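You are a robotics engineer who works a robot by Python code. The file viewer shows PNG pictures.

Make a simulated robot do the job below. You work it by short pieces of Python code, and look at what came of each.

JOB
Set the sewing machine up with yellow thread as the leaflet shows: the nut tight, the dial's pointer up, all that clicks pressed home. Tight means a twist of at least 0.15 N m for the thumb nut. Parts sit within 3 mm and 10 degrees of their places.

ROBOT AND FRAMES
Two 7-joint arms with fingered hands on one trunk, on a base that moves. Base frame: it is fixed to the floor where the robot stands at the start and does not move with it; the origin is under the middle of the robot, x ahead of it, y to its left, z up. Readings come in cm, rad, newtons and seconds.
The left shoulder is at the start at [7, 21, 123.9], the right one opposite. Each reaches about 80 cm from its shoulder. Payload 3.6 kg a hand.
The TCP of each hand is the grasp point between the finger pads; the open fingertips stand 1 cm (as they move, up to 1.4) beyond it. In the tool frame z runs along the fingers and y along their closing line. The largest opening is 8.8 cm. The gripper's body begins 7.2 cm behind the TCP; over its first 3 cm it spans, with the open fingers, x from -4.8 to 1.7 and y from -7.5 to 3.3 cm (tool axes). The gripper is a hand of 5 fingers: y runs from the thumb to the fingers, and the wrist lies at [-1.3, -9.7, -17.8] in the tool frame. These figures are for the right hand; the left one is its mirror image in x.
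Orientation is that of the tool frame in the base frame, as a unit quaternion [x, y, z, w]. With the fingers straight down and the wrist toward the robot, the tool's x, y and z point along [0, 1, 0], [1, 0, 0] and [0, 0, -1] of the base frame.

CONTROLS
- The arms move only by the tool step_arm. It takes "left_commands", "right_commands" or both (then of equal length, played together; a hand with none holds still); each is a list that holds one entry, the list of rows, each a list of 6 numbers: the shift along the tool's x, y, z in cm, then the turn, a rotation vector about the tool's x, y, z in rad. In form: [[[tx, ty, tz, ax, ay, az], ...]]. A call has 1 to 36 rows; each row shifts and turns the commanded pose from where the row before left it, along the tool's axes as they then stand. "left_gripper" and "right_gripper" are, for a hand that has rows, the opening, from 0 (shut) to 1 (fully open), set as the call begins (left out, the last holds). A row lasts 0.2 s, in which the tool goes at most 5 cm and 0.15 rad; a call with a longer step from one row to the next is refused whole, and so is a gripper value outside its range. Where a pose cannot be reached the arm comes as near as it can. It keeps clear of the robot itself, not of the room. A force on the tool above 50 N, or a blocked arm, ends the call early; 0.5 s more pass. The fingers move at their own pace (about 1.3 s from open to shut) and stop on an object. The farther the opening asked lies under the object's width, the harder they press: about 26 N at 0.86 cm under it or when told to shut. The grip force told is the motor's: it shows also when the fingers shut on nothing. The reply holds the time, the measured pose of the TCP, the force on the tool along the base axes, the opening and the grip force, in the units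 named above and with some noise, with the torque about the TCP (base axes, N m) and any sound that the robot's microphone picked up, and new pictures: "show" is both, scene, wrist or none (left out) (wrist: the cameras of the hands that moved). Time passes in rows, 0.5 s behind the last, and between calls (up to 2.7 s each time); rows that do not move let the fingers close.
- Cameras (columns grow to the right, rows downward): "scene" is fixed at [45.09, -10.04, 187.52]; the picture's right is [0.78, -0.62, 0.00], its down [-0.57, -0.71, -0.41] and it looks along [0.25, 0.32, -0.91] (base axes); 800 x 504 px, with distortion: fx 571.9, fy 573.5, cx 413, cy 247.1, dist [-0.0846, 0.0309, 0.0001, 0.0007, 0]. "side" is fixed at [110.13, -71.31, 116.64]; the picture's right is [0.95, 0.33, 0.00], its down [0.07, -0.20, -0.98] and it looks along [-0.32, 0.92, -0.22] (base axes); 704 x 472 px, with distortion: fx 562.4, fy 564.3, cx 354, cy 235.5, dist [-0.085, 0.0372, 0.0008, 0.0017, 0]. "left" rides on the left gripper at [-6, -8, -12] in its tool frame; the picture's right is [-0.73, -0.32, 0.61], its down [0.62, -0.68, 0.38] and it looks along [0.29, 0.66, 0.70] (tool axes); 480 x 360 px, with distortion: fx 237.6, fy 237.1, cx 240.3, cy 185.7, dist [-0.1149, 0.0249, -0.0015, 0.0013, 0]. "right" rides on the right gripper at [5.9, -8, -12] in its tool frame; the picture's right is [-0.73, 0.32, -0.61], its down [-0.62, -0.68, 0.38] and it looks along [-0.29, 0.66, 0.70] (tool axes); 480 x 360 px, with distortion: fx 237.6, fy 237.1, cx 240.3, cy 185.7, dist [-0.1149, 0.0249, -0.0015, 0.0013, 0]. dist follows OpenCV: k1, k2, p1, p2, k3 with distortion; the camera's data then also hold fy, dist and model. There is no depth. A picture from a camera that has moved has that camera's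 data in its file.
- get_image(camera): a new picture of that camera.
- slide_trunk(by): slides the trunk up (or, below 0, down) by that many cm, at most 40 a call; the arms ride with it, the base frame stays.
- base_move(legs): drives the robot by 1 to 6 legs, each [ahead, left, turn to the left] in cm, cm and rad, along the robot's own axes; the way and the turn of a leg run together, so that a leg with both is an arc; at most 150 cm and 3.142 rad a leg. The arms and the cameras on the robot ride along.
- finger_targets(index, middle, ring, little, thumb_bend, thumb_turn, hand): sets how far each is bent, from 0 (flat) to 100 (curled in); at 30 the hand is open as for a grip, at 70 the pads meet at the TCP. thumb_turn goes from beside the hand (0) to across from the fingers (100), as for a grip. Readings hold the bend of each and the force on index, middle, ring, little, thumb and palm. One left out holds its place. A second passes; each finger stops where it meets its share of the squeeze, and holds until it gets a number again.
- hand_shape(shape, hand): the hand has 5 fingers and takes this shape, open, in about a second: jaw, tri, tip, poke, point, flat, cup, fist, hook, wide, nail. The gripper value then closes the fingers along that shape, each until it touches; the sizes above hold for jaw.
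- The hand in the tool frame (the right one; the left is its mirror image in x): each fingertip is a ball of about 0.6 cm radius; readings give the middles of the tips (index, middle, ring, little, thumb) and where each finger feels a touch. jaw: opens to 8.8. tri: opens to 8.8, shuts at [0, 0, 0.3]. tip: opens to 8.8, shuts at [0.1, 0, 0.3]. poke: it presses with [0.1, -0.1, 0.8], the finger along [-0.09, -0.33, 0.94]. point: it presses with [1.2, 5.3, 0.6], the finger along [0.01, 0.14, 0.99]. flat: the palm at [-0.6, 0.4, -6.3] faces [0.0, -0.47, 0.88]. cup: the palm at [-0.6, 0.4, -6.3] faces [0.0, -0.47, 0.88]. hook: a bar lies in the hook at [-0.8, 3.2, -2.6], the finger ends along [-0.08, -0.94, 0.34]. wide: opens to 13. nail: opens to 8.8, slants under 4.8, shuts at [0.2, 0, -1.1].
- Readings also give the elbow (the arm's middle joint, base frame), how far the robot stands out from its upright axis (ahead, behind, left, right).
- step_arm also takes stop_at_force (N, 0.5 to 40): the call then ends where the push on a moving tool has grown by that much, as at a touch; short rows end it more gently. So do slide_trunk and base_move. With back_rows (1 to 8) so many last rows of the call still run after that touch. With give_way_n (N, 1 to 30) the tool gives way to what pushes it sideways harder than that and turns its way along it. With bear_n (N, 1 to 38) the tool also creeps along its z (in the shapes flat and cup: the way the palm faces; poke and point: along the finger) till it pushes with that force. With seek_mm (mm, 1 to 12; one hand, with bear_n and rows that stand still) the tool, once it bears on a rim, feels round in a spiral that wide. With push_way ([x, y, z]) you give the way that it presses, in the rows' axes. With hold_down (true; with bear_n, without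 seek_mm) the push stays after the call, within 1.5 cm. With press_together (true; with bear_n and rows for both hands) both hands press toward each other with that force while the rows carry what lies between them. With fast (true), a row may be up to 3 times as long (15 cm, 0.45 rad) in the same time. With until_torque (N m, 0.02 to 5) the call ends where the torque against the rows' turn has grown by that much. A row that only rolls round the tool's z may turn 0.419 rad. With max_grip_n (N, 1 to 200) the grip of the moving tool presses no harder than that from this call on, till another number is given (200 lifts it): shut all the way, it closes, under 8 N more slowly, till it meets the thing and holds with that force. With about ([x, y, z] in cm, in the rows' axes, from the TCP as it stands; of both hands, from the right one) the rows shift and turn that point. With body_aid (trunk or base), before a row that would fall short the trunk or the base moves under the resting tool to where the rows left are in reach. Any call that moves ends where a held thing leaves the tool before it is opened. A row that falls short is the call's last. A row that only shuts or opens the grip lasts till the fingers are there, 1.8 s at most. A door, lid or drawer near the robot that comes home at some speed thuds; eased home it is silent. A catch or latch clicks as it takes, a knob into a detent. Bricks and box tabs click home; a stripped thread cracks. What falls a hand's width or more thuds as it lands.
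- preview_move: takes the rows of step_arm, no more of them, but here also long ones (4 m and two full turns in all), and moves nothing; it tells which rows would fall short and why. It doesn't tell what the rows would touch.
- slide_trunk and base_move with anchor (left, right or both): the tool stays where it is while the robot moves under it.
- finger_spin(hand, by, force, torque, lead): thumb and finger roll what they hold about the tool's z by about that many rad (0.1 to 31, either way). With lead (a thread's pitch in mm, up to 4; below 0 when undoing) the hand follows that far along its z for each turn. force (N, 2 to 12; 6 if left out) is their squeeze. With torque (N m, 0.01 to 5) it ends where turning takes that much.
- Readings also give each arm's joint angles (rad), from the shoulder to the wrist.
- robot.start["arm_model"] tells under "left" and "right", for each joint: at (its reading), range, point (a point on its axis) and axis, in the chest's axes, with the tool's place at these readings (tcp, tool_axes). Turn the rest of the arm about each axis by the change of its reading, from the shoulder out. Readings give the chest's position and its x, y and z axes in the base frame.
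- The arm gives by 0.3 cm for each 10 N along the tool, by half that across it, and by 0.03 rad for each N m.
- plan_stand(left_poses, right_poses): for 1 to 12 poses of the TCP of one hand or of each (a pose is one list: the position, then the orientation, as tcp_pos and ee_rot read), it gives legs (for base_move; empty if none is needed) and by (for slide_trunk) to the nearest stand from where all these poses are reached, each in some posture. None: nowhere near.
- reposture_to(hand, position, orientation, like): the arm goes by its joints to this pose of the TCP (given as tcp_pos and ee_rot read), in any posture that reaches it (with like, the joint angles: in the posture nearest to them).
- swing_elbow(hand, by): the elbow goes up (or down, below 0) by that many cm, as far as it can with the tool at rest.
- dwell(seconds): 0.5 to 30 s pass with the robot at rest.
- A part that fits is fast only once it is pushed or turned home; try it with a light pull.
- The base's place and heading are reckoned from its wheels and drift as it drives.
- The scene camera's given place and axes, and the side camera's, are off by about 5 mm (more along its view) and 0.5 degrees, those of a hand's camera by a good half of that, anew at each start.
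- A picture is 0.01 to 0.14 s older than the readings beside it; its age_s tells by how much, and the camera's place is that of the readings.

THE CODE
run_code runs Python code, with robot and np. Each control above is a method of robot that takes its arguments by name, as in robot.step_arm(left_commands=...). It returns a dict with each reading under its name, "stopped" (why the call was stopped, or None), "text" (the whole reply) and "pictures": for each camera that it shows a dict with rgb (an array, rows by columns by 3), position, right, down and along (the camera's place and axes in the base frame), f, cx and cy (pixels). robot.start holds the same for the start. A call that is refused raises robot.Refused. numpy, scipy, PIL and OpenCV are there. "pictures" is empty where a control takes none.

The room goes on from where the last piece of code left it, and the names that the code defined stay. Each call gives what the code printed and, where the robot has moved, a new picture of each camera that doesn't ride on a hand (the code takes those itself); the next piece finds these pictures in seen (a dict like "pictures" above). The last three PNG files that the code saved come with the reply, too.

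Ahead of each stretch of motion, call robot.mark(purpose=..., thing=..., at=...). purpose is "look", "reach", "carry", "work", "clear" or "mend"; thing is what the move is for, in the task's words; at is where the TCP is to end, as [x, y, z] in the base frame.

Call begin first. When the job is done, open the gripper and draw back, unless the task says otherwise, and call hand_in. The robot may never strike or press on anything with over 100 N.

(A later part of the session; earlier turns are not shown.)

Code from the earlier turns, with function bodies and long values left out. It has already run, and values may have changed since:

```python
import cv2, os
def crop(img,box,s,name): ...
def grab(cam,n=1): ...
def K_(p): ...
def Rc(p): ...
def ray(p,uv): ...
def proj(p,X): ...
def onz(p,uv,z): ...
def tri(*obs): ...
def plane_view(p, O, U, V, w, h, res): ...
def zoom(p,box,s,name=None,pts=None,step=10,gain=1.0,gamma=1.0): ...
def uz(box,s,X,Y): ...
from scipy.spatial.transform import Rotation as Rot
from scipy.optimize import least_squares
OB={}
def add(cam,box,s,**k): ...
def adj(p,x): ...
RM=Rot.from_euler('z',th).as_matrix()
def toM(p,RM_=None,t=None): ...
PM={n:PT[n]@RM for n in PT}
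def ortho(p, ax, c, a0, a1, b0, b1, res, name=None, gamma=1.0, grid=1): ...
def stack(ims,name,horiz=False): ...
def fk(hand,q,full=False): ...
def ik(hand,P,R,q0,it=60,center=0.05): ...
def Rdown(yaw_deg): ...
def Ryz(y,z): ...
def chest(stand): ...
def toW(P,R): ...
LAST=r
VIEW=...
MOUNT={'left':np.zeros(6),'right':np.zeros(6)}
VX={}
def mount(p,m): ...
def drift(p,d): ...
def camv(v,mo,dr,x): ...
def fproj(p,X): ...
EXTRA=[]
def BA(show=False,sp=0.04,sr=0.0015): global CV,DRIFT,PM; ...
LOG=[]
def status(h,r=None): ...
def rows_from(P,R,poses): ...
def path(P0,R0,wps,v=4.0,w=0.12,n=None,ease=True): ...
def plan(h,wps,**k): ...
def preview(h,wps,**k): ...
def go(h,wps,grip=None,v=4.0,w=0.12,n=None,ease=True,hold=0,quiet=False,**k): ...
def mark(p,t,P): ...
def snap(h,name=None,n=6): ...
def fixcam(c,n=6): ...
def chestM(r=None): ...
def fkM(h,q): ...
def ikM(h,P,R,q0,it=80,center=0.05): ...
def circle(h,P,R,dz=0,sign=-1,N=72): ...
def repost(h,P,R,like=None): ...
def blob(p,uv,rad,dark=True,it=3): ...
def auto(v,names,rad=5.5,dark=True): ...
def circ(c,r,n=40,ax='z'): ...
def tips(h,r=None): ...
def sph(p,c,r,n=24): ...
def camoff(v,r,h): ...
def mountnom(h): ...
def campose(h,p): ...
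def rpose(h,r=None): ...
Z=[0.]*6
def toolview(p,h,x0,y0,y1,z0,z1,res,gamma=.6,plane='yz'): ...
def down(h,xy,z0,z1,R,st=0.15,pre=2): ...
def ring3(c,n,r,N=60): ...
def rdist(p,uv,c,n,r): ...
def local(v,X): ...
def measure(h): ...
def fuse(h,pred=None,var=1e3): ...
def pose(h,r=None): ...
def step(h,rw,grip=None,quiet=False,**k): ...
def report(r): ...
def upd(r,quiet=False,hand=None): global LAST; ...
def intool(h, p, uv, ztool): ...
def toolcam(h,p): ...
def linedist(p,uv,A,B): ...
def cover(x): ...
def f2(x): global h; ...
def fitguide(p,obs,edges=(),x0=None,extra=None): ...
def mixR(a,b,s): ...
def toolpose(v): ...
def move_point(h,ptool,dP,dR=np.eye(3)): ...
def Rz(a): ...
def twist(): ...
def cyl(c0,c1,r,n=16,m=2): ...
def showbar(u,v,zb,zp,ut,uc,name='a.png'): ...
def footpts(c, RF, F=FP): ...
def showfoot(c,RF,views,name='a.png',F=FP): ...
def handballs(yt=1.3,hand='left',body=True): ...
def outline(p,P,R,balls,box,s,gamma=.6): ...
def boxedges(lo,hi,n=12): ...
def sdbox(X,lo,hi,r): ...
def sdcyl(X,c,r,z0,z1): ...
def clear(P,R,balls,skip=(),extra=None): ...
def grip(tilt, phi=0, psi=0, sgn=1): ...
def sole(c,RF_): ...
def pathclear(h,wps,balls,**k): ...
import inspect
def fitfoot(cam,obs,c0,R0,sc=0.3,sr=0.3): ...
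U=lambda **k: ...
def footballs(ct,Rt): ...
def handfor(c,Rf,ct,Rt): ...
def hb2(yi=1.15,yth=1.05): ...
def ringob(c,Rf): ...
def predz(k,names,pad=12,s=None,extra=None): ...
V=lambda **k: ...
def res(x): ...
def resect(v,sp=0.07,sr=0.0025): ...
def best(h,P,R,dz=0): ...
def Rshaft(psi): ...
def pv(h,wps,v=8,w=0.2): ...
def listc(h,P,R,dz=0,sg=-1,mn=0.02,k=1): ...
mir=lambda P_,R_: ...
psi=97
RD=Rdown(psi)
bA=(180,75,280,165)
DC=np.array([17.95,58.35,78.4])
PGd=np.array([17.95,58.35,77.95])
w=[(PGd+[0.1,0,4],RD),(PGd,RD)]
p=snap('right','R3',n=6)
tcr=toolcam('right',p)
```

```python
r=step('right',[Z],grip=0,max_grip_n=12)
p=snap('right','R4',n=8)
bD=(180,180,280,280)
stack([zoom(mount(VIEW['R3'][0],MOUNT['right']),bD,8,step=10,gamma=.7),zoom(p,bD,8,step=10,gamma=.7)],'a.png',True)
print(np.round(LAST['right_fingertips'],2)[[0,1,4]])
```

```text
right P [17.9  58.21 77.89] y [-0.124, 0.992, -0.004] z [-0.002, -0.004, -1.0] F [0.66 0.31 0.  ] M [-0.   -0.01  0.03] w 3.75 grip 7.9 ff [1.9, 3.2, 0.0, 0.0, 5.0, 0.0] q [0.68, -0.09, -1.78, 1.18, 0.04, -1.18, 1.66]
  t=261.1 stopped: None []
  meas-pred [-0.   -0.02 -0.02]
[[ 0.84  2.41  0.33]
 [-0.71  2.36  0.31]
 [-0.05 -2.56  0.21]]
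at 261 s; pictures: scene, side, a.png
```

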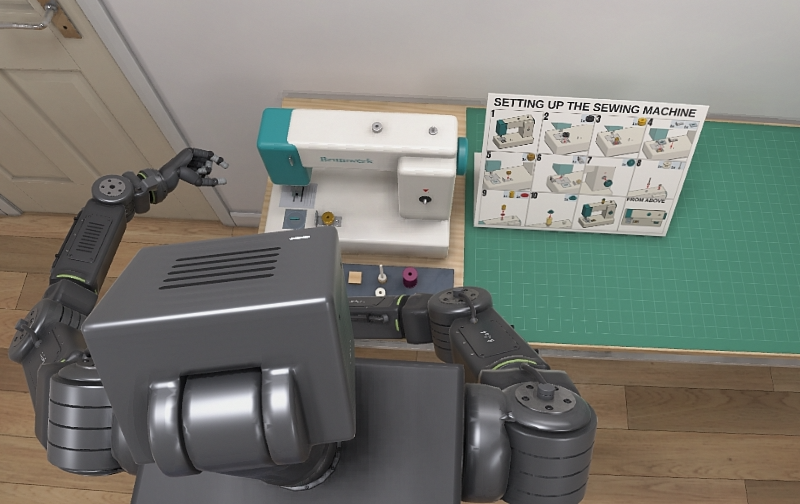

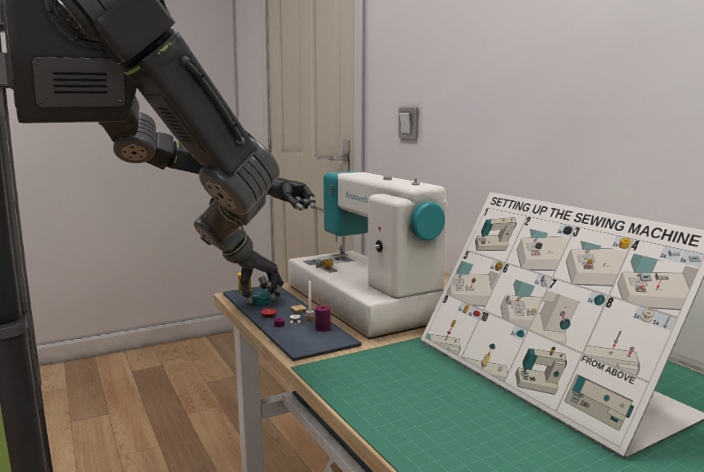

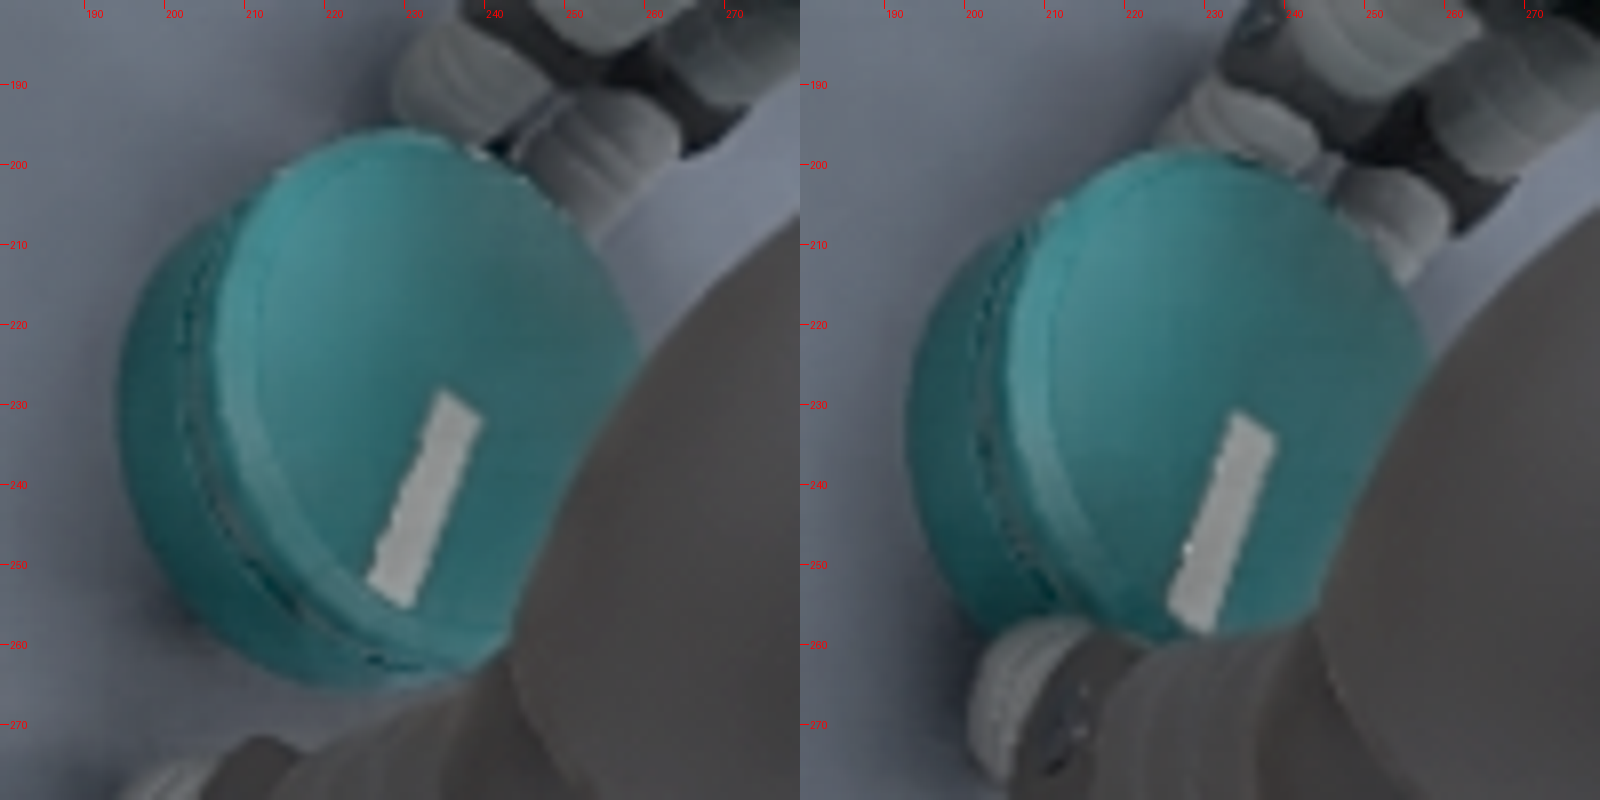

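```python
P,R=pose('right')
RS=Rz(0.45)@Rshaft(psi+1.0)
SH=PM['disc'].copy(); print(SH)
Bd=np.r_[handballs(2.6,'right'),np.array([[0,0,0.4,2.3]])]
w=[(P+[0.1,0,3],R),((21,60,87),mixR(R,RS,0.12)),((30,65,92),mixR(R,RS,0.55)),((SH[0],69.9,SH[2]),RS)]
ps=path(P,R,w,v=1,w=0.06,ease=False); print([(round(float(clear(a,b,Bd,skip=('dial','mat'))[0]),1),clear(a,b,Bd,skip=('dial','mat'))[1]) for a,b in ps[::3]])
rows=plan('right',w,v=3.5,w=0.14); print(len(rows)); print(robot.preview_move(right_commands=[rows+[[0,0,1.7,0,0,0]]*2])['text'])
```

```text
[40.27 74.43 92.1 ]
[(4.5, 'cap'), (5.6, 'felt'), (6.4, 'felt'), (6.8, 'bed'), (6.9, 'bed'), (7.1, 'bed'), (6.5, 'pin'), (6.0, 'pin'), (5.6, 'pin'), (5.3, 'pin'), (5.1, 'pin'), (5.0, 'pin'), (5.2, 'pin'), (4.7, 'pin'), (3.9, 'pin'), (3.8, 'pin'), (3.2, 'col'), (2.6, 'col'), (2.0, 'col')]
25
every row is in reach
right fingertips at the last pose, as now bent (base frame): [[79.5, 27.9, 89.5], [78.3, 28.9, 89.7], [73.9, 25.8, 92.7], [72.9, 26.1, 92.8], [78.8, 28.3, 94.6]]
at 261 s; pictures: scene, side
```

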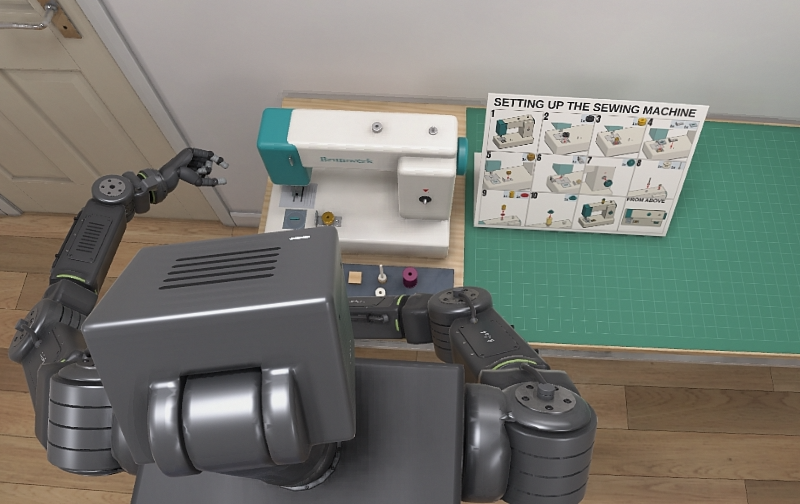

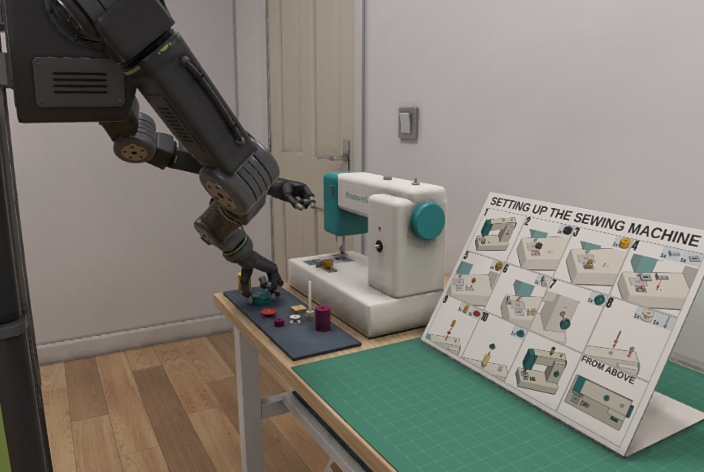

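```python
w=[(P+[0.1,0,3],R),((21,60,87),mixR(R,RS,0.12)),((29,65,92),mixR(R,RS,0.55)),((37.6,69.9,SH[2]-0.3),RS)]
ps=path(P,R,w,v=1,w=0.06,ease=False); print(min((round(float(clear(a,b,Bd,skip=('dial','mat'))[0]),1),clear(a,b,Bd,skip=('dial','mat'))[1]) for a,b in ps))
rows=plan('right',w,v=3.5,w=0.14)
t=robot.preview_move(right_commands=[plan('right',w+[((40.3,71,92.1),RS),((40.3,73.3,92.1),RS)],v=3.5,w=0.14)])['text']; print(t)
if t.startswith('every'):
    mark('carry','dial',(40.3,73,92.1))
    r=step('right',rows+[Z])
    p=snap('right','R5',n=8)
    zoom(p,(0,0,480,360),2.5,'a.png',step=20,pts=fproj(p,np.array([PM[n] for n in ('disc','tri','pspool','pintop','matBR')])))
    zoom(p,(150,170,280,300),8,'b.png',step=10,gamma=.8)
```

```text
(1.8, 'col')
every row is in reach
right fingertips at the last pose, as now bent (base frame): [[79.5, 27.8, 89.6], [78.4, 28.8, 89.7], [73.9, 25.8, 92.7], [72.9, 26.0, 92.8], [78.9, 28.2, 94.6]]
right P [37.61 69.72 91.74] y [-0.011, -0.001, -1.0] z [-0.0, 1.0, -0.001] F [-0.73 -0.38  0.1 ] M [-0.02  0.01  0.01] w 3.57 grip 8.2 ff [3.3, 4.8, 0.0, 0.1, 7.0, 0.0] q [1.32, 0.19, -2.39, 1.77, 0.13, -1.35, -0.78]
  t=266.7 stopped: None []
  meas-pred [ 0.01 -0.19 -0.07]
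at 267 s; pictures: scene, side, a.png, b.png
```

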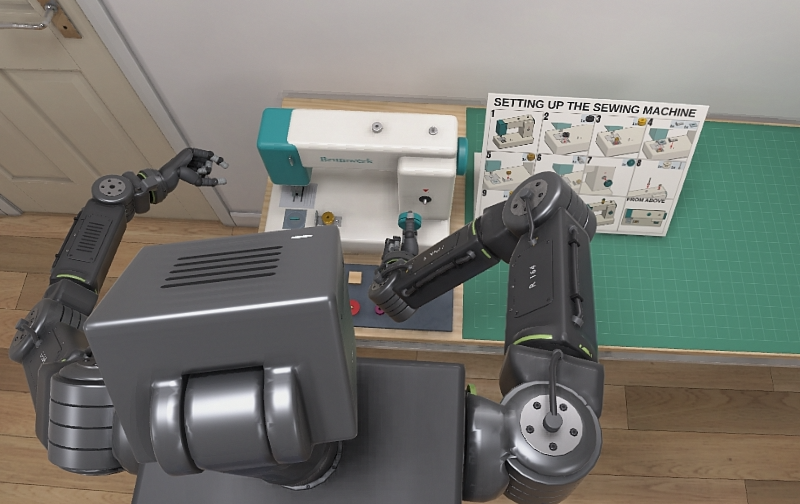

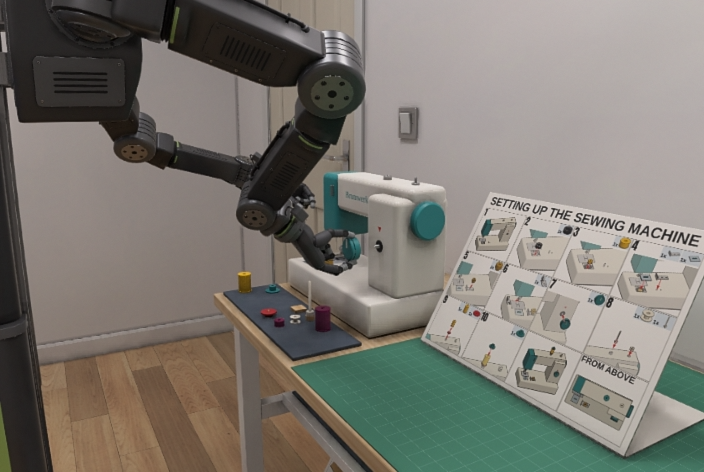

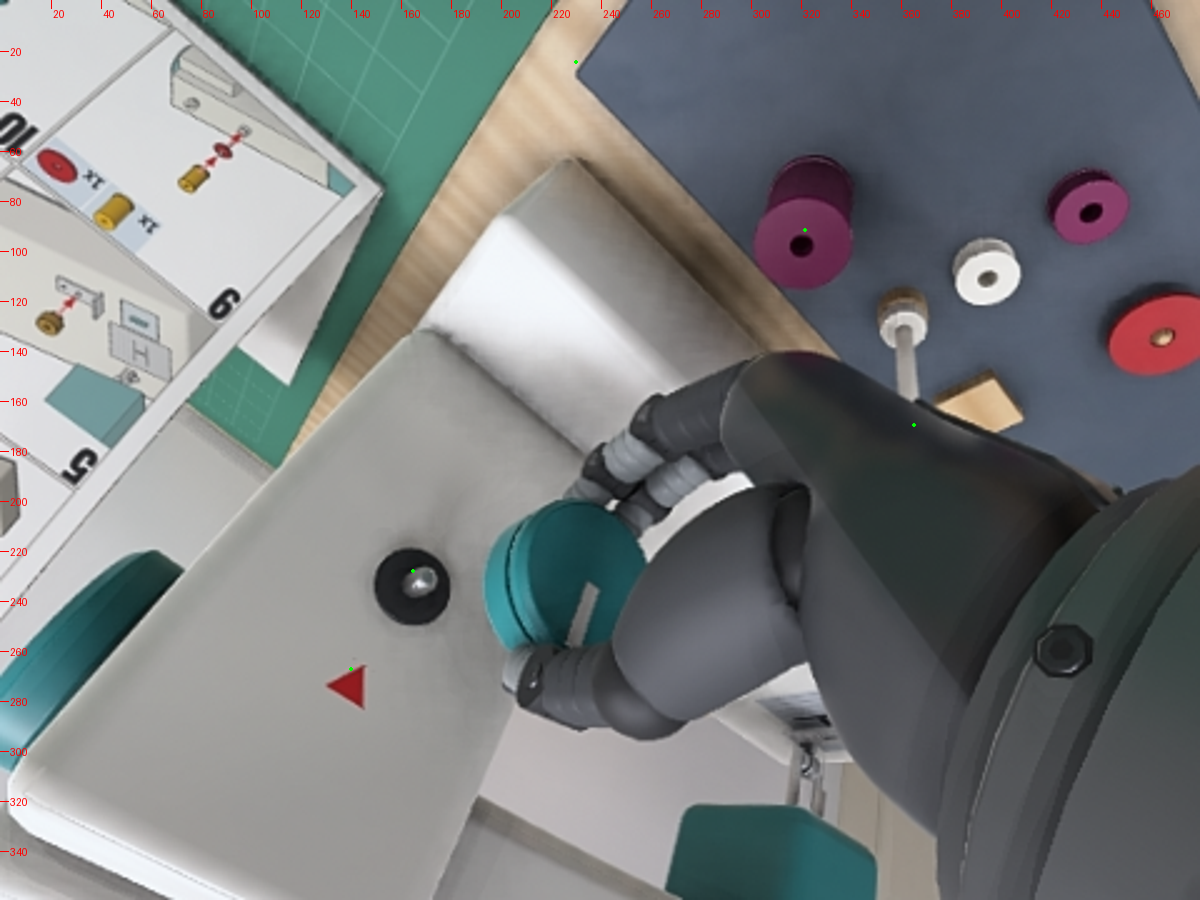

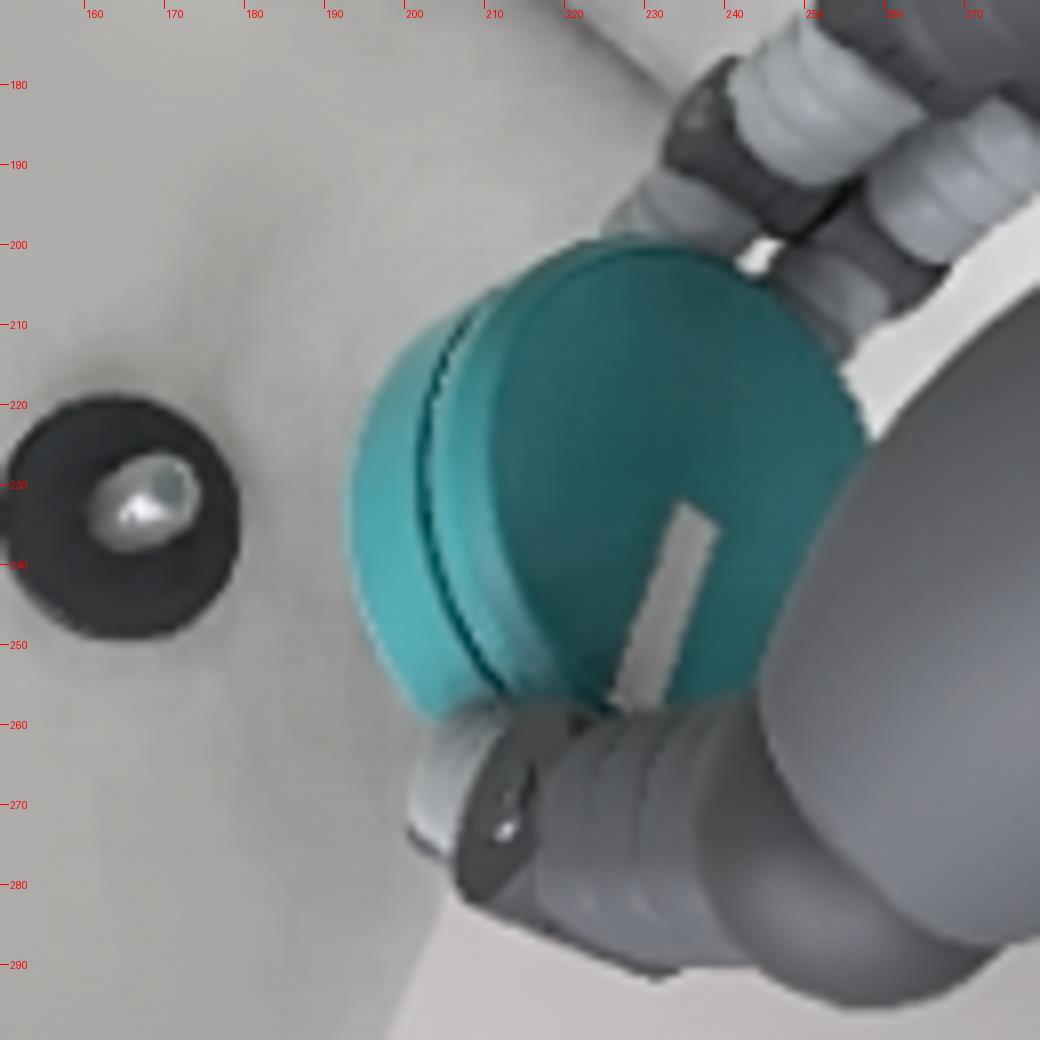

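```python
p2=snap('right','R5b',n=4)
print(p['position'],p2['position'],np.degrees(Rot.from_matrix(Rc(p).T@Rc(p2)).as_rotvec()), np.abs(p['rgb'].astype(float)-p2['rgb']).mean())
P,R=pose('right'); print('camera from tool pose',P+R@tcr['position'])
for i in range(3):
    g=robot.get_image(camera='right'); q=g['pictures']['right']; print(np.array(q['position'])@RM, q.get('age_s'))
names=['disc','tri','pspool','pbob','wbob','felt','matBR','lBL','npFR','npBR','wBR','cFR']
zoom(p2,(0,0,480,360),2.8,'a.png',step=20,pts=fproj(p2,np.array([PM[n] for n in names])))
sc=fixcam('scene'); sd=fixcam('side')
dl=np.r_[circ((0,0,-0.3),2.17),circ((0,0,1.25),2.17)]@R.T+P
ims=[]
for cam in (sc,sd):
    c=fproj(cam,P+[1.2,2,0]).astype(int); b=(c[0]-30,c[1]-25,c[0]+30,c[1]+25); print(b)
    ims.append(zoom(cam,b,12,step=10,pts=fproj(cam,np.r_[dl,[PM['disc'],PM['tri']]])))
stack(ims,'b.png',True)
```

```text
[43.38 57.69 99.6 ] [43.38 57.69 99.6 ] [0. 0. 0.] 2.303285108024691
camera from tool pose [43.42 57.57 99.66]
[43.61 57.85 99.63] 0.023
[43.61 57.85 99.63] 0.023
[43.61 57.85 99.63] 0.023
(np.int64(386), np.int64(186), np.int64(446), np.int64(236))
(np.int64(332), np.int64(222), np.int64(392), np.int64(272))
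at 267 s; pictures: a.png, b.png
```

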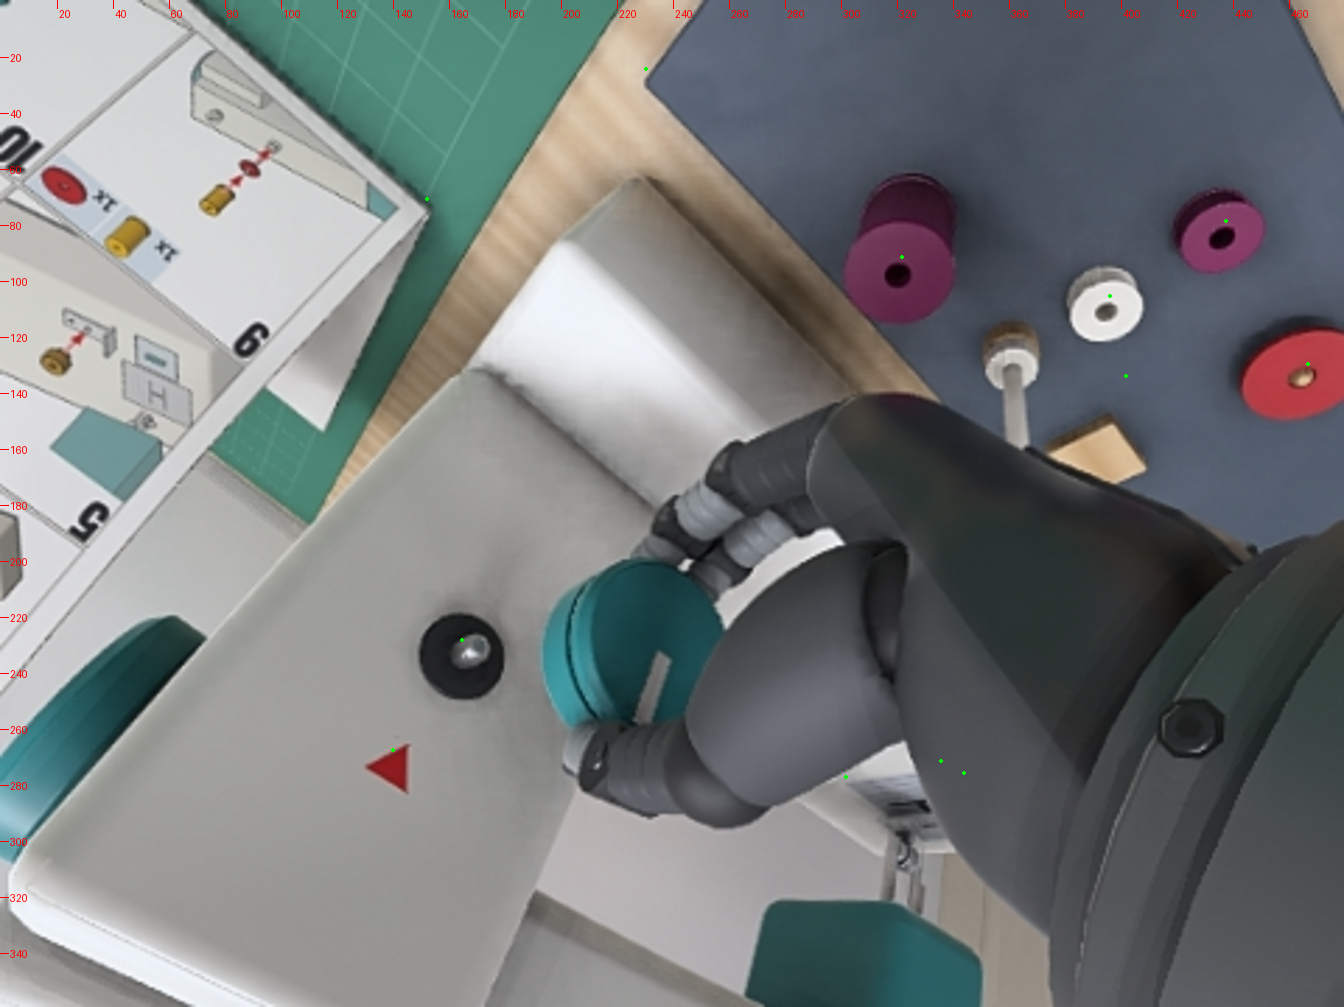

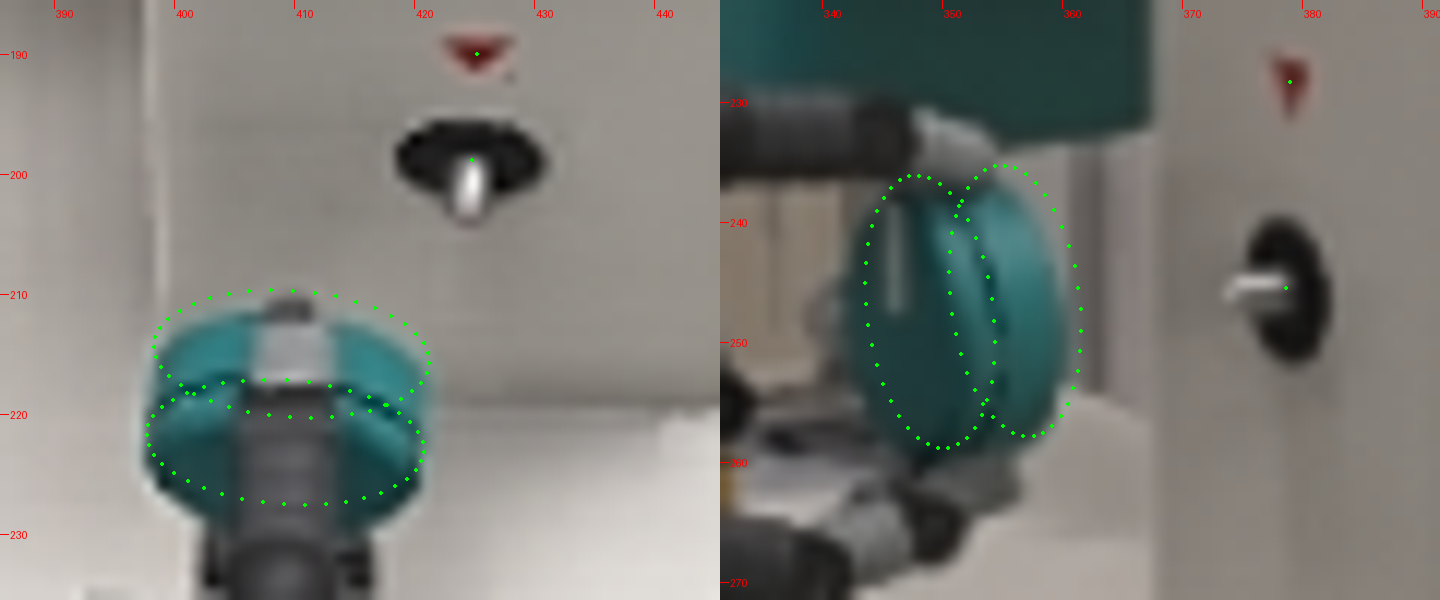

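```python
def samp(img,pts): 
    pts=np.asarray(pts,np.float32); return cv2.remap(img.astype(np.float32),pts[...,0],pts[...,1],cv2.INTER_CUBIC)
def findedge(cam,img,X,Xn,mode,rng=2.5):
    # X: 3D points, Xn: points a little outside; returns found pixel positions and normals
    u=fproj(cam,X); un=fproj(cam,Xn[0]); ut=fproj(cam,Xn[1])
    t=ut-u; t/=np.linalg.norm(t,axis=1)[:,None]; n=np.c_[t[:,1],-t[:,0]]; n*=np.sign(((un-u)*n).sum(1))[:,None]
    s=np.arange(-rng,rng+.01,0.1); prof=sum(samp(img,u[:,None]+s[None,:,None]*n[:,None]+k*t[:,None]) for k in (-1,0,1))/3
    from scipy.ndimage import gaussian_filter1d as gf
    if mode=='min': f=gf(prof,5,axis=1,order=2,mode='nearest')
    elif mode=='fall': f=-gf(prof,4,axis=1,order=1,mode='nearest')
    else: f=np.abs(gf(prof,4,axis=1,order=1,mode='nearest'))
    i=f.argmax(1); ok=(i>2)&(i<len(s)-3)
    return u+s[i][:,None]*n,n,ok
def cpts(c,Rd,r,z,ang):
    a=np.radians(ang); f=lambda r,a:np.array(c)+np.c_[r*np.cos(a),r*np.sin(a),0*a+z]@Rd.T
    return f(r,a),(f(r+0.05,a),f(r,a+0.02))
def teal(p): 
    a=np.asarray(p['rgb']).astype(float); return (a[...,1]-a[...,0])/(a.sum(2)+30)*100
def lum(p): return np.asarray(p['rgb']).astype(float).mean(2)
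tcr=toolcam('right',p)
# dial frame: origin at the middle of its back face, z along the tool's z
def dialfit(view,c,Rd,geo,free_geo=False,prior=(0.3,0.1),angs=None,show=None):
    p=VIEW[view][0]; T=teal(p); Lm=lum(p); geo=np.array(geo,float)
    angs=angs or {'back':np.arange(-50,45,5.),'groove':np.arange(-55,35,5.),'front':np.arange(55,160,5.)}
    c0=np.array(c,float); R0=Rd
    for it in range(3):
        obs=[]
        for k,(r,z),img,mode in (('back',geo[0],T,'fall'),('groove',geo[1],Lm,'min'),('front',geo[2],T,'fall')):
            X,Xn=cpts(c,Rd,r,z,angs[k]); u,n,ok=findedge(tcr,img,X,Xn,mode,3.5 if it==0 else 2); obs.append((angs[k][ok],u[ok],n[ok]))
        def res(x):
            cc=c0+x[:3]; RR=Rot.from_rotvec(R0@np.r_[x[3:5],0]).as_matrix()@R0; g=geo.copy(); 
            if free_geo: g=g+x[5:].reshape(3,2)
            o=[((fproj(tcr,cpts(cc,RR,g[i][0],g[i][1],a)[0])-u)*n).sum(1)/0.3 for i,(a,u,n) in enumerate(obs)]
            return np.r_[np.concatenate(o),x[:3]/np.array(prior[0]),x[3:5]/prior[1],x[5:]/np.array([.03,.03,.05,.2,.03,.1]*free_geo)]
        s=least_squares(res,np.zeros(5+6*free_geo),loss='soft_l1'); x=s.x
        c=c0+x[:3]; Rd=Rot.from_rotvec(R0@np.r_[x[3:5],0]).as_matrix()@R0
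        gg=geo+x[5:].reshape(3,2) if free_geo else geo
    cov=np.linalg.inv(s.jac.T@s.jac)
    print(view,'c',c,'tilt',np.degrees(x[3:5]),'rms %.2f'%(np.sqrt(np.mean(res(x)[:sum(len(o[0]) for o in obs)]**2))*.3),'sd',np.sqrt(np.diag(cov))[:5].round(3),gg.tolist() if free_geo else '')
    im=zoom(p,bD,8,step=10,gamma=.7,pts=np.concatenate([o[1] for o in obs]))
    return c,Rd,gg,im
Pt=mount(VIEW['R3'][0],MOUNT['right']); Rt3=Rc(Pt).T@Rc(tcr); Pt3=Pt['position']-Rt3@tcr['position']; print(Pt3)
c3=Rt3.T@(np.array([17.95,58.35,76.65])-Pt3); print(c3)
c3f,R3f,GEO,i3=dialfit('R3',c3,np.eye(3),[(2.17,-0.05),(2.15,-1.15),(2.17,-1.55)],True,((0.1,0.1,0.04),0.005))
c4f,R4f,_,i4=dialfit('R4',c3f+[0,-0.2,0],np.eye(3),GEO,prior=((.2,.2,0.05),0.03))
c5f,R5f,_,i5=dialfit('R5',c4f,R4f,GEO,prior=((.07,.07,0.2),0.1))
stack([i3,i5],'a.png',True)
```

```text
[17.85 58.22 77.84]
[-0.12  0.12  1.19]
R3 c [-0.2   0.12  1.19] tilt [-0.82  0.11] rms 0.65 sd [0.03 0.04 0.04 0.02 0.01] [[2.1622977408272126, -0.04436837657637256], [2.1813045917168585, -1.1840082166557222], [2.144528248237916, -1.622855556773141]]
R4 c [-0.2  -0.1   1.16] tilt [-0.08 -0.01] rms 0.43 sd [0.02 0.04 0.04 0.01 0.01] 
R5 c [-0.25 -0.05  1.28] tilt [-0.94  1.68] rms 0.53 sd [0.02 0.05 0.06 0.01 0.01]
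at 267 s; pictures: a.png
```

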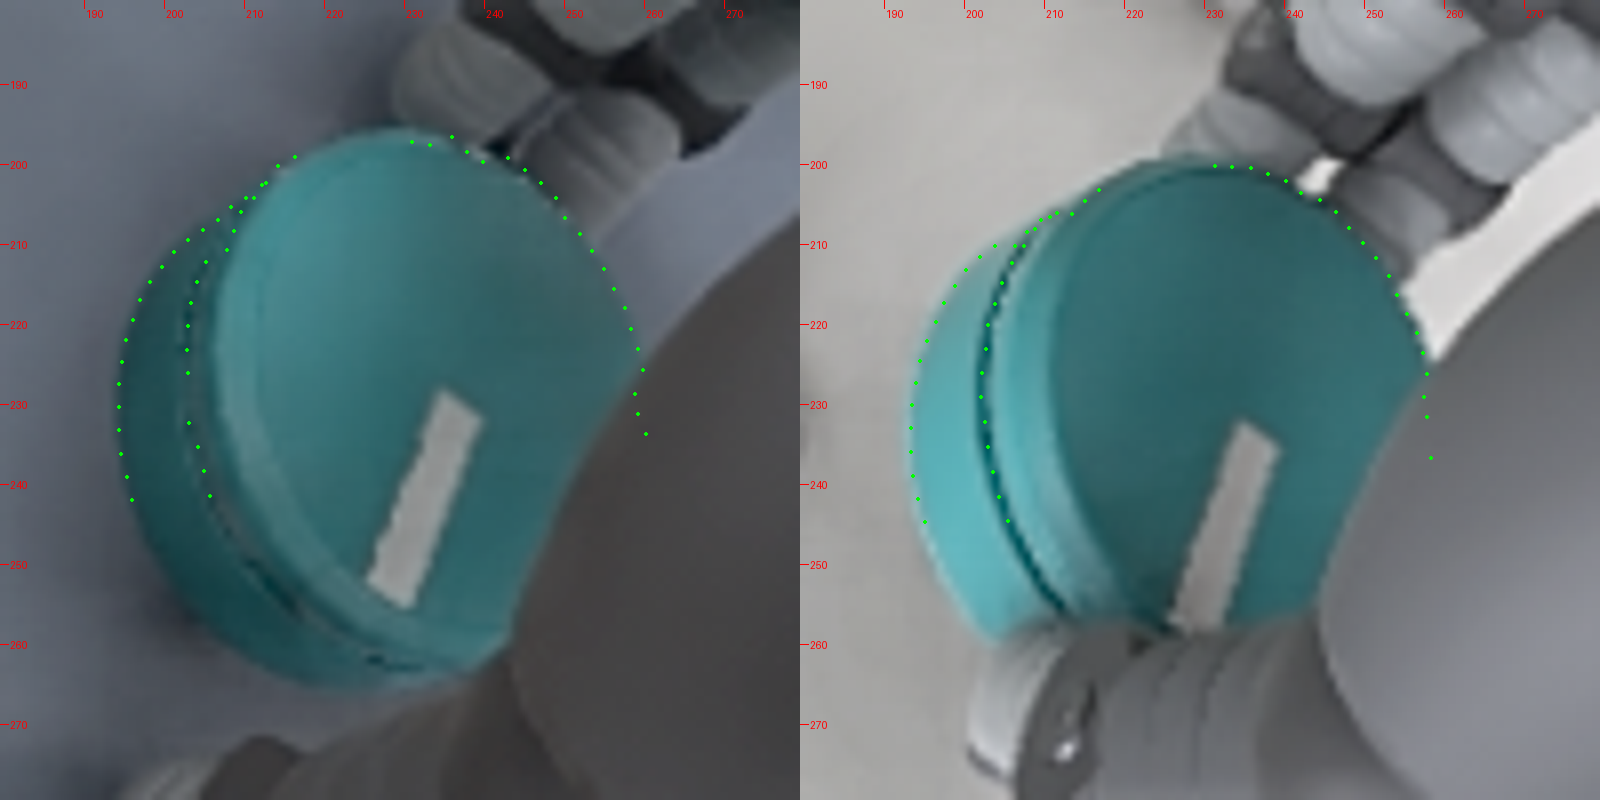

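```python
def teal(p): 
    a=np.asarray(p['rgb']).astype(float); return (a[...,1]+a[...,2])/2-a[...,0]
A3={'back':np.arange(-110,15,4.),'groove':np.arange(-100,5,4.),'front':np.arange(35,140,4.)}
A5={'back':np.arange(-68,15,4.),'groove':np.arange(-75,5,4.),'front':np.arange(35,135,4.)}
c3f,R3f,GEO,i3=dialfit('R3',c3,np.eye(3),[(2.17,-0.05),(2.17,-1.15),(2.17,-1.55)],True,((0.1,0.1,0.04),0.005),angs=A3)
c4f,R4f,_,i4=dialfit('R4',c3f+[0,-0.2,0],np.eye(3),GEO,prior=((.2,.2,0.05),0.03),angs=A5)
c5f,R5f,_,i5=dialfit('R5',c4f,R4f,GEO,prior=((.07,.07,0.2),0.1),angs=A5)
stack([i3,i5],'a.png',True)
auto('R5',[],rad=5)
pr=mount(VIEW['R5'][0],MOUNT['right'])
for n,uv,rad in (('pspool',(320.3,97.8),7),('wbob',(394.6,111),6),('pbob',(436,84.5),7)):
    OB[n]['R5']=blob(pr,uv,rad); print(n,OB[n]['R5'])
zoom(pr,(120,205,195,295),11,'b.png',step=5)
zoom(pr,(135,15,250,90),9,'c.png',step=10)
```

```text
R3 c [-0.22  0.09  1.19] tilt [ 0.11 -0.09] rms 0.27 sd [0.02 0.03 0.04 0.01 0.01] [[2.1761564046537276, -0.047262214600095415], [2.150380922917635, -1.1088379352619546], [2.174270879371645, -1.6392235705620042]]
R4 c [-0.23 -0.13  1.16] tilt [ 0.85 -0.53] rms 0.25 sd [0.01 0.03 0.04 0.01 0.01] 
R5 c [-0.21 -0.23  1.1 ] tilt [1.2  1.39] rms 0.15 sd [0.01 0.04 0.05 0.01 0.01] 

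pspool (np.float64(320.18445278643077), np.float64(97.96070269291575))
wbob (np.float64(394.58443523469407), np.float64(111.02788964303994))
pbob (np.float64(435.95255061366834), np.float64(84.66293272283296))
at 267 s; pictures: a.png, b.png, c.png
```

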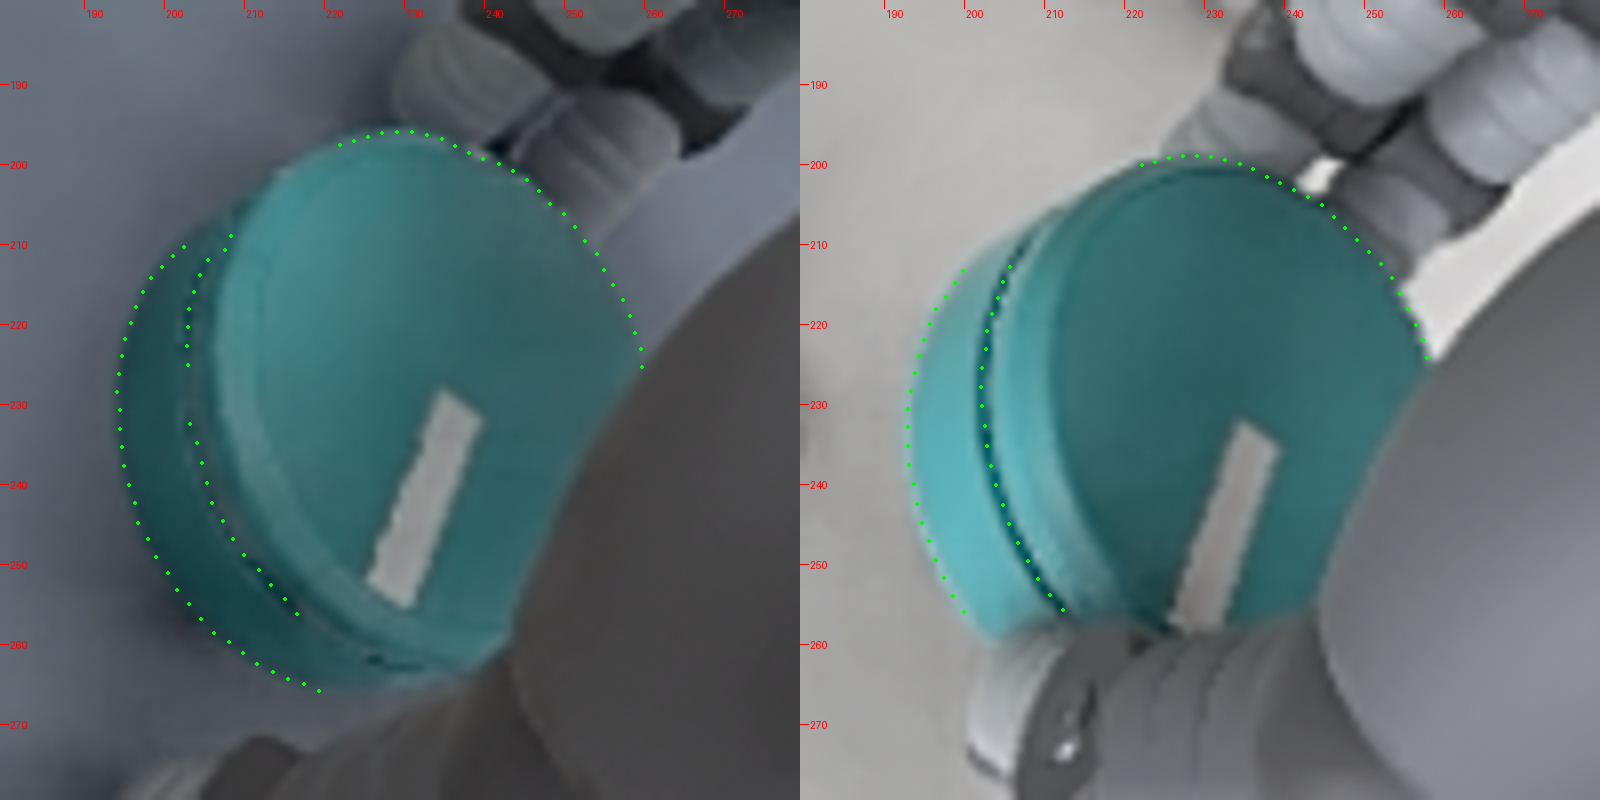

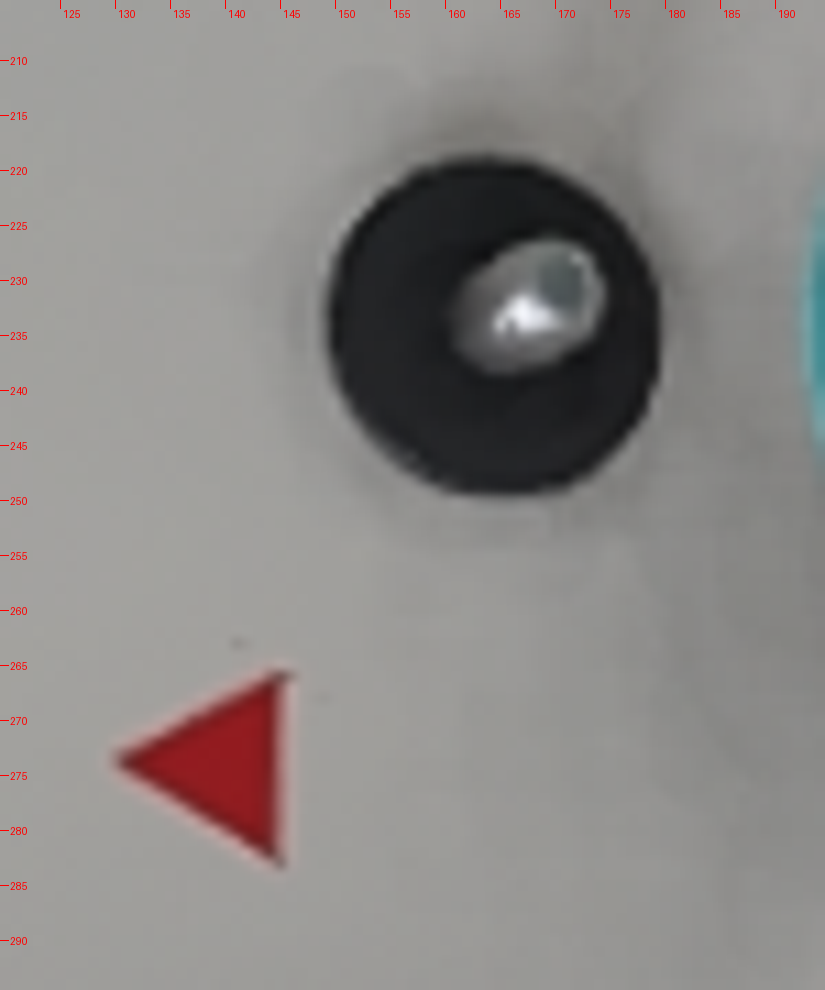

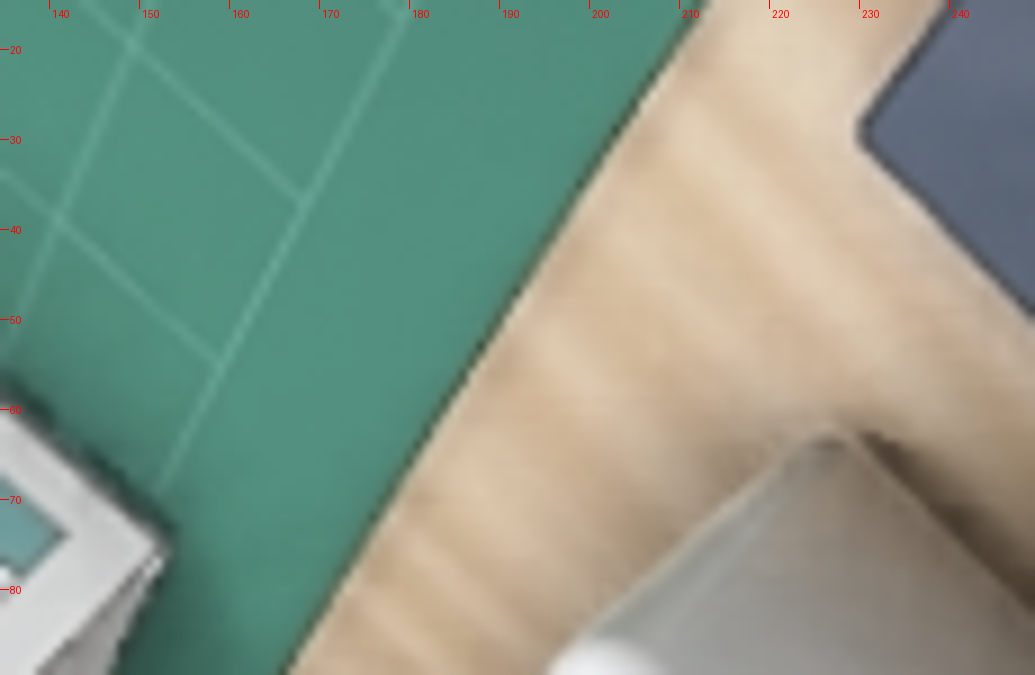

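```python
VIEW.pop('R5b',None)
add('R5',(120,205,195,295),11,disc=(495,325),tri=(229,767))
add('R5',(135,15,250,90),9,matBR=(857,133))
for sp,sr in ((0.4,0.0025),(0.4,0.01)):
    resect('R5',sp=sp,sr=sr); Pt,Rtl=toolpose('R5'); cw=Pt+Rtl@c5f
    print(' tool',Pt,'est',pose('right')[0],'dial back',cw,'axis',Rtl@R5f[:,2],'disc',PM['disc'],'rel',PM['disc']-cw, 'disc by ray',(lambda d:CV['R5']['position']+d*(74.38-CV['R5']['position'][1])/d[1])(ray(CV['R5'],OB['disc']['R5'])))
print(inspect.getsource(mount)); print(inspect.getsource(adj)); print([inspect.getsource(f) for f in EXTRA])
```

```text
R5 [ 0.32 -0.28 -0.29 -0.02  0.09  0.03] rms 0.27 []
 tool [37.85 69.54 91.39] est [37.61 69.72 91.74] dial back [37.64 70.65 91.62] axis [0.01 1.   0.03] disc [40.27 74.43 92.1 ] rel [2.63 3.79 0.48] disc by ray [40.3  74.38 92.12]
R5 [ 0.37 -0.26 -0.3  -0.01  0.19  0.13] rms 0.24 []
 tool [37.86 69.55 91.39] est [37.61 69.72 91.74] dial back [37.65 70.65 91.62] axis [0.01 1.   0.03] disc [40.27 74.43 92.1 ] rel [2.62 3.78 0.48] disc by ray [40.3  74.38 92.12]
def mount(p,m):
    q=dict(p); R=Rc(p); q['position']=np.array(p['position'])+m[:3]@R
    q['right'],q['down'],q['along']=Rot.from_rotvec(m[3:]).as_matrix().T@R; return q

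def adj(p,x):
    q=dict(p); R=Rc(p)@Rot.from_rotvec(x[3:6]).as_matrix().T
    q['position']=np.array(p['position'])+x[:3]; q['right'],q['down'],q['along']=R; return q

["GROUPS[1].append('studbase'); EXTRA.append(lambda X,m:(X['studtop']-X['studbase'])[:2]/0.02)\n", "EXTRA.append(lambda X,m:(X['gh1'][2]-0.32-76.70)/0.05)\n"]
at 267 s; pictures: none, as the robot has not moved
```

```python
def onv(cam,uv,v): d=ray(cam,uv); return cam['position']+d*(v-cam['position'][1])/d[1]
Pt,Rtl=toolpose('R5'); cw=Pt+Rtl@c5f; axw=Rtl@R5f[:,2]
def onplane(cam,uv,p0,n): d=ray(cam,uv); return cam['position']+d*((p0-cam['position'])@n)/(d@n)
pa,pb=[onplane(CV['R5'],uz(bD,8,*XY),cw-1.8*axw,axw) for XY in ((460.5,434.5),(395,623))]
print(pa-(cw-1.8*axw),pb-(cw-1.8*axw)); pd=(pb-pa)/np.linalg.norm(pb-pa); print('pointer from up (deg)',np.degrees(np.arctan2(pd[0],pd[2])))
for v in (73.0,73.2,73.4): print(v,onv(CV['R5'],uz((120,205,195,295),11,563,279),v))
SH=np.array([40.30,74.38,92.12]); AX=Rz(0.45)@np.array([0,1.,0])
Rd_now=Ryz(pd,axw); Rd_t=Ryz(np.array([0,0,1.]),AX); dR=Rd_t@Rd_now.T; print(np.degrees(Rot.from_matrix(dR).as_rotvec()))
tgt=SH-1.75*AX
Pn,Rn=move_point('right',c5f,tgt-cw,dR); print(Pn)
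P,R=pose('right')
w=[(P+(Pn-P)*[0.75,0.35,0.75],Rn),(Pn,Rn)]
print(robot.preview_move(right_commands=[plan('right',w+[(Pn+2*AX,Rn)],v=1,w=0.1)])['text'])
```

```text
[-0.05 -0.01  0.23] [-0.1  -0.06  1.9 ]
pointer from up (deg) -1.4527413279270451
73.0 [40.37 73.   92.18]
73.2 [40.32 73.2  92.09]
73.4 [40.28 73.4  92.  ]
[-1.93  1.43  1.1 ]
[40.29 71.7  92.27]
every row is in reach
right fingertips at the last pose, as now bent (base frame): [[79.6, 28.4, 89.9], [78.5, 29.3, 89.9], [73.9, 25.7, 93.0], [72.9, 26.1, 93.0], [79.3, 28.7, 94.8]]
at 267 s; pictures: scene, side
```

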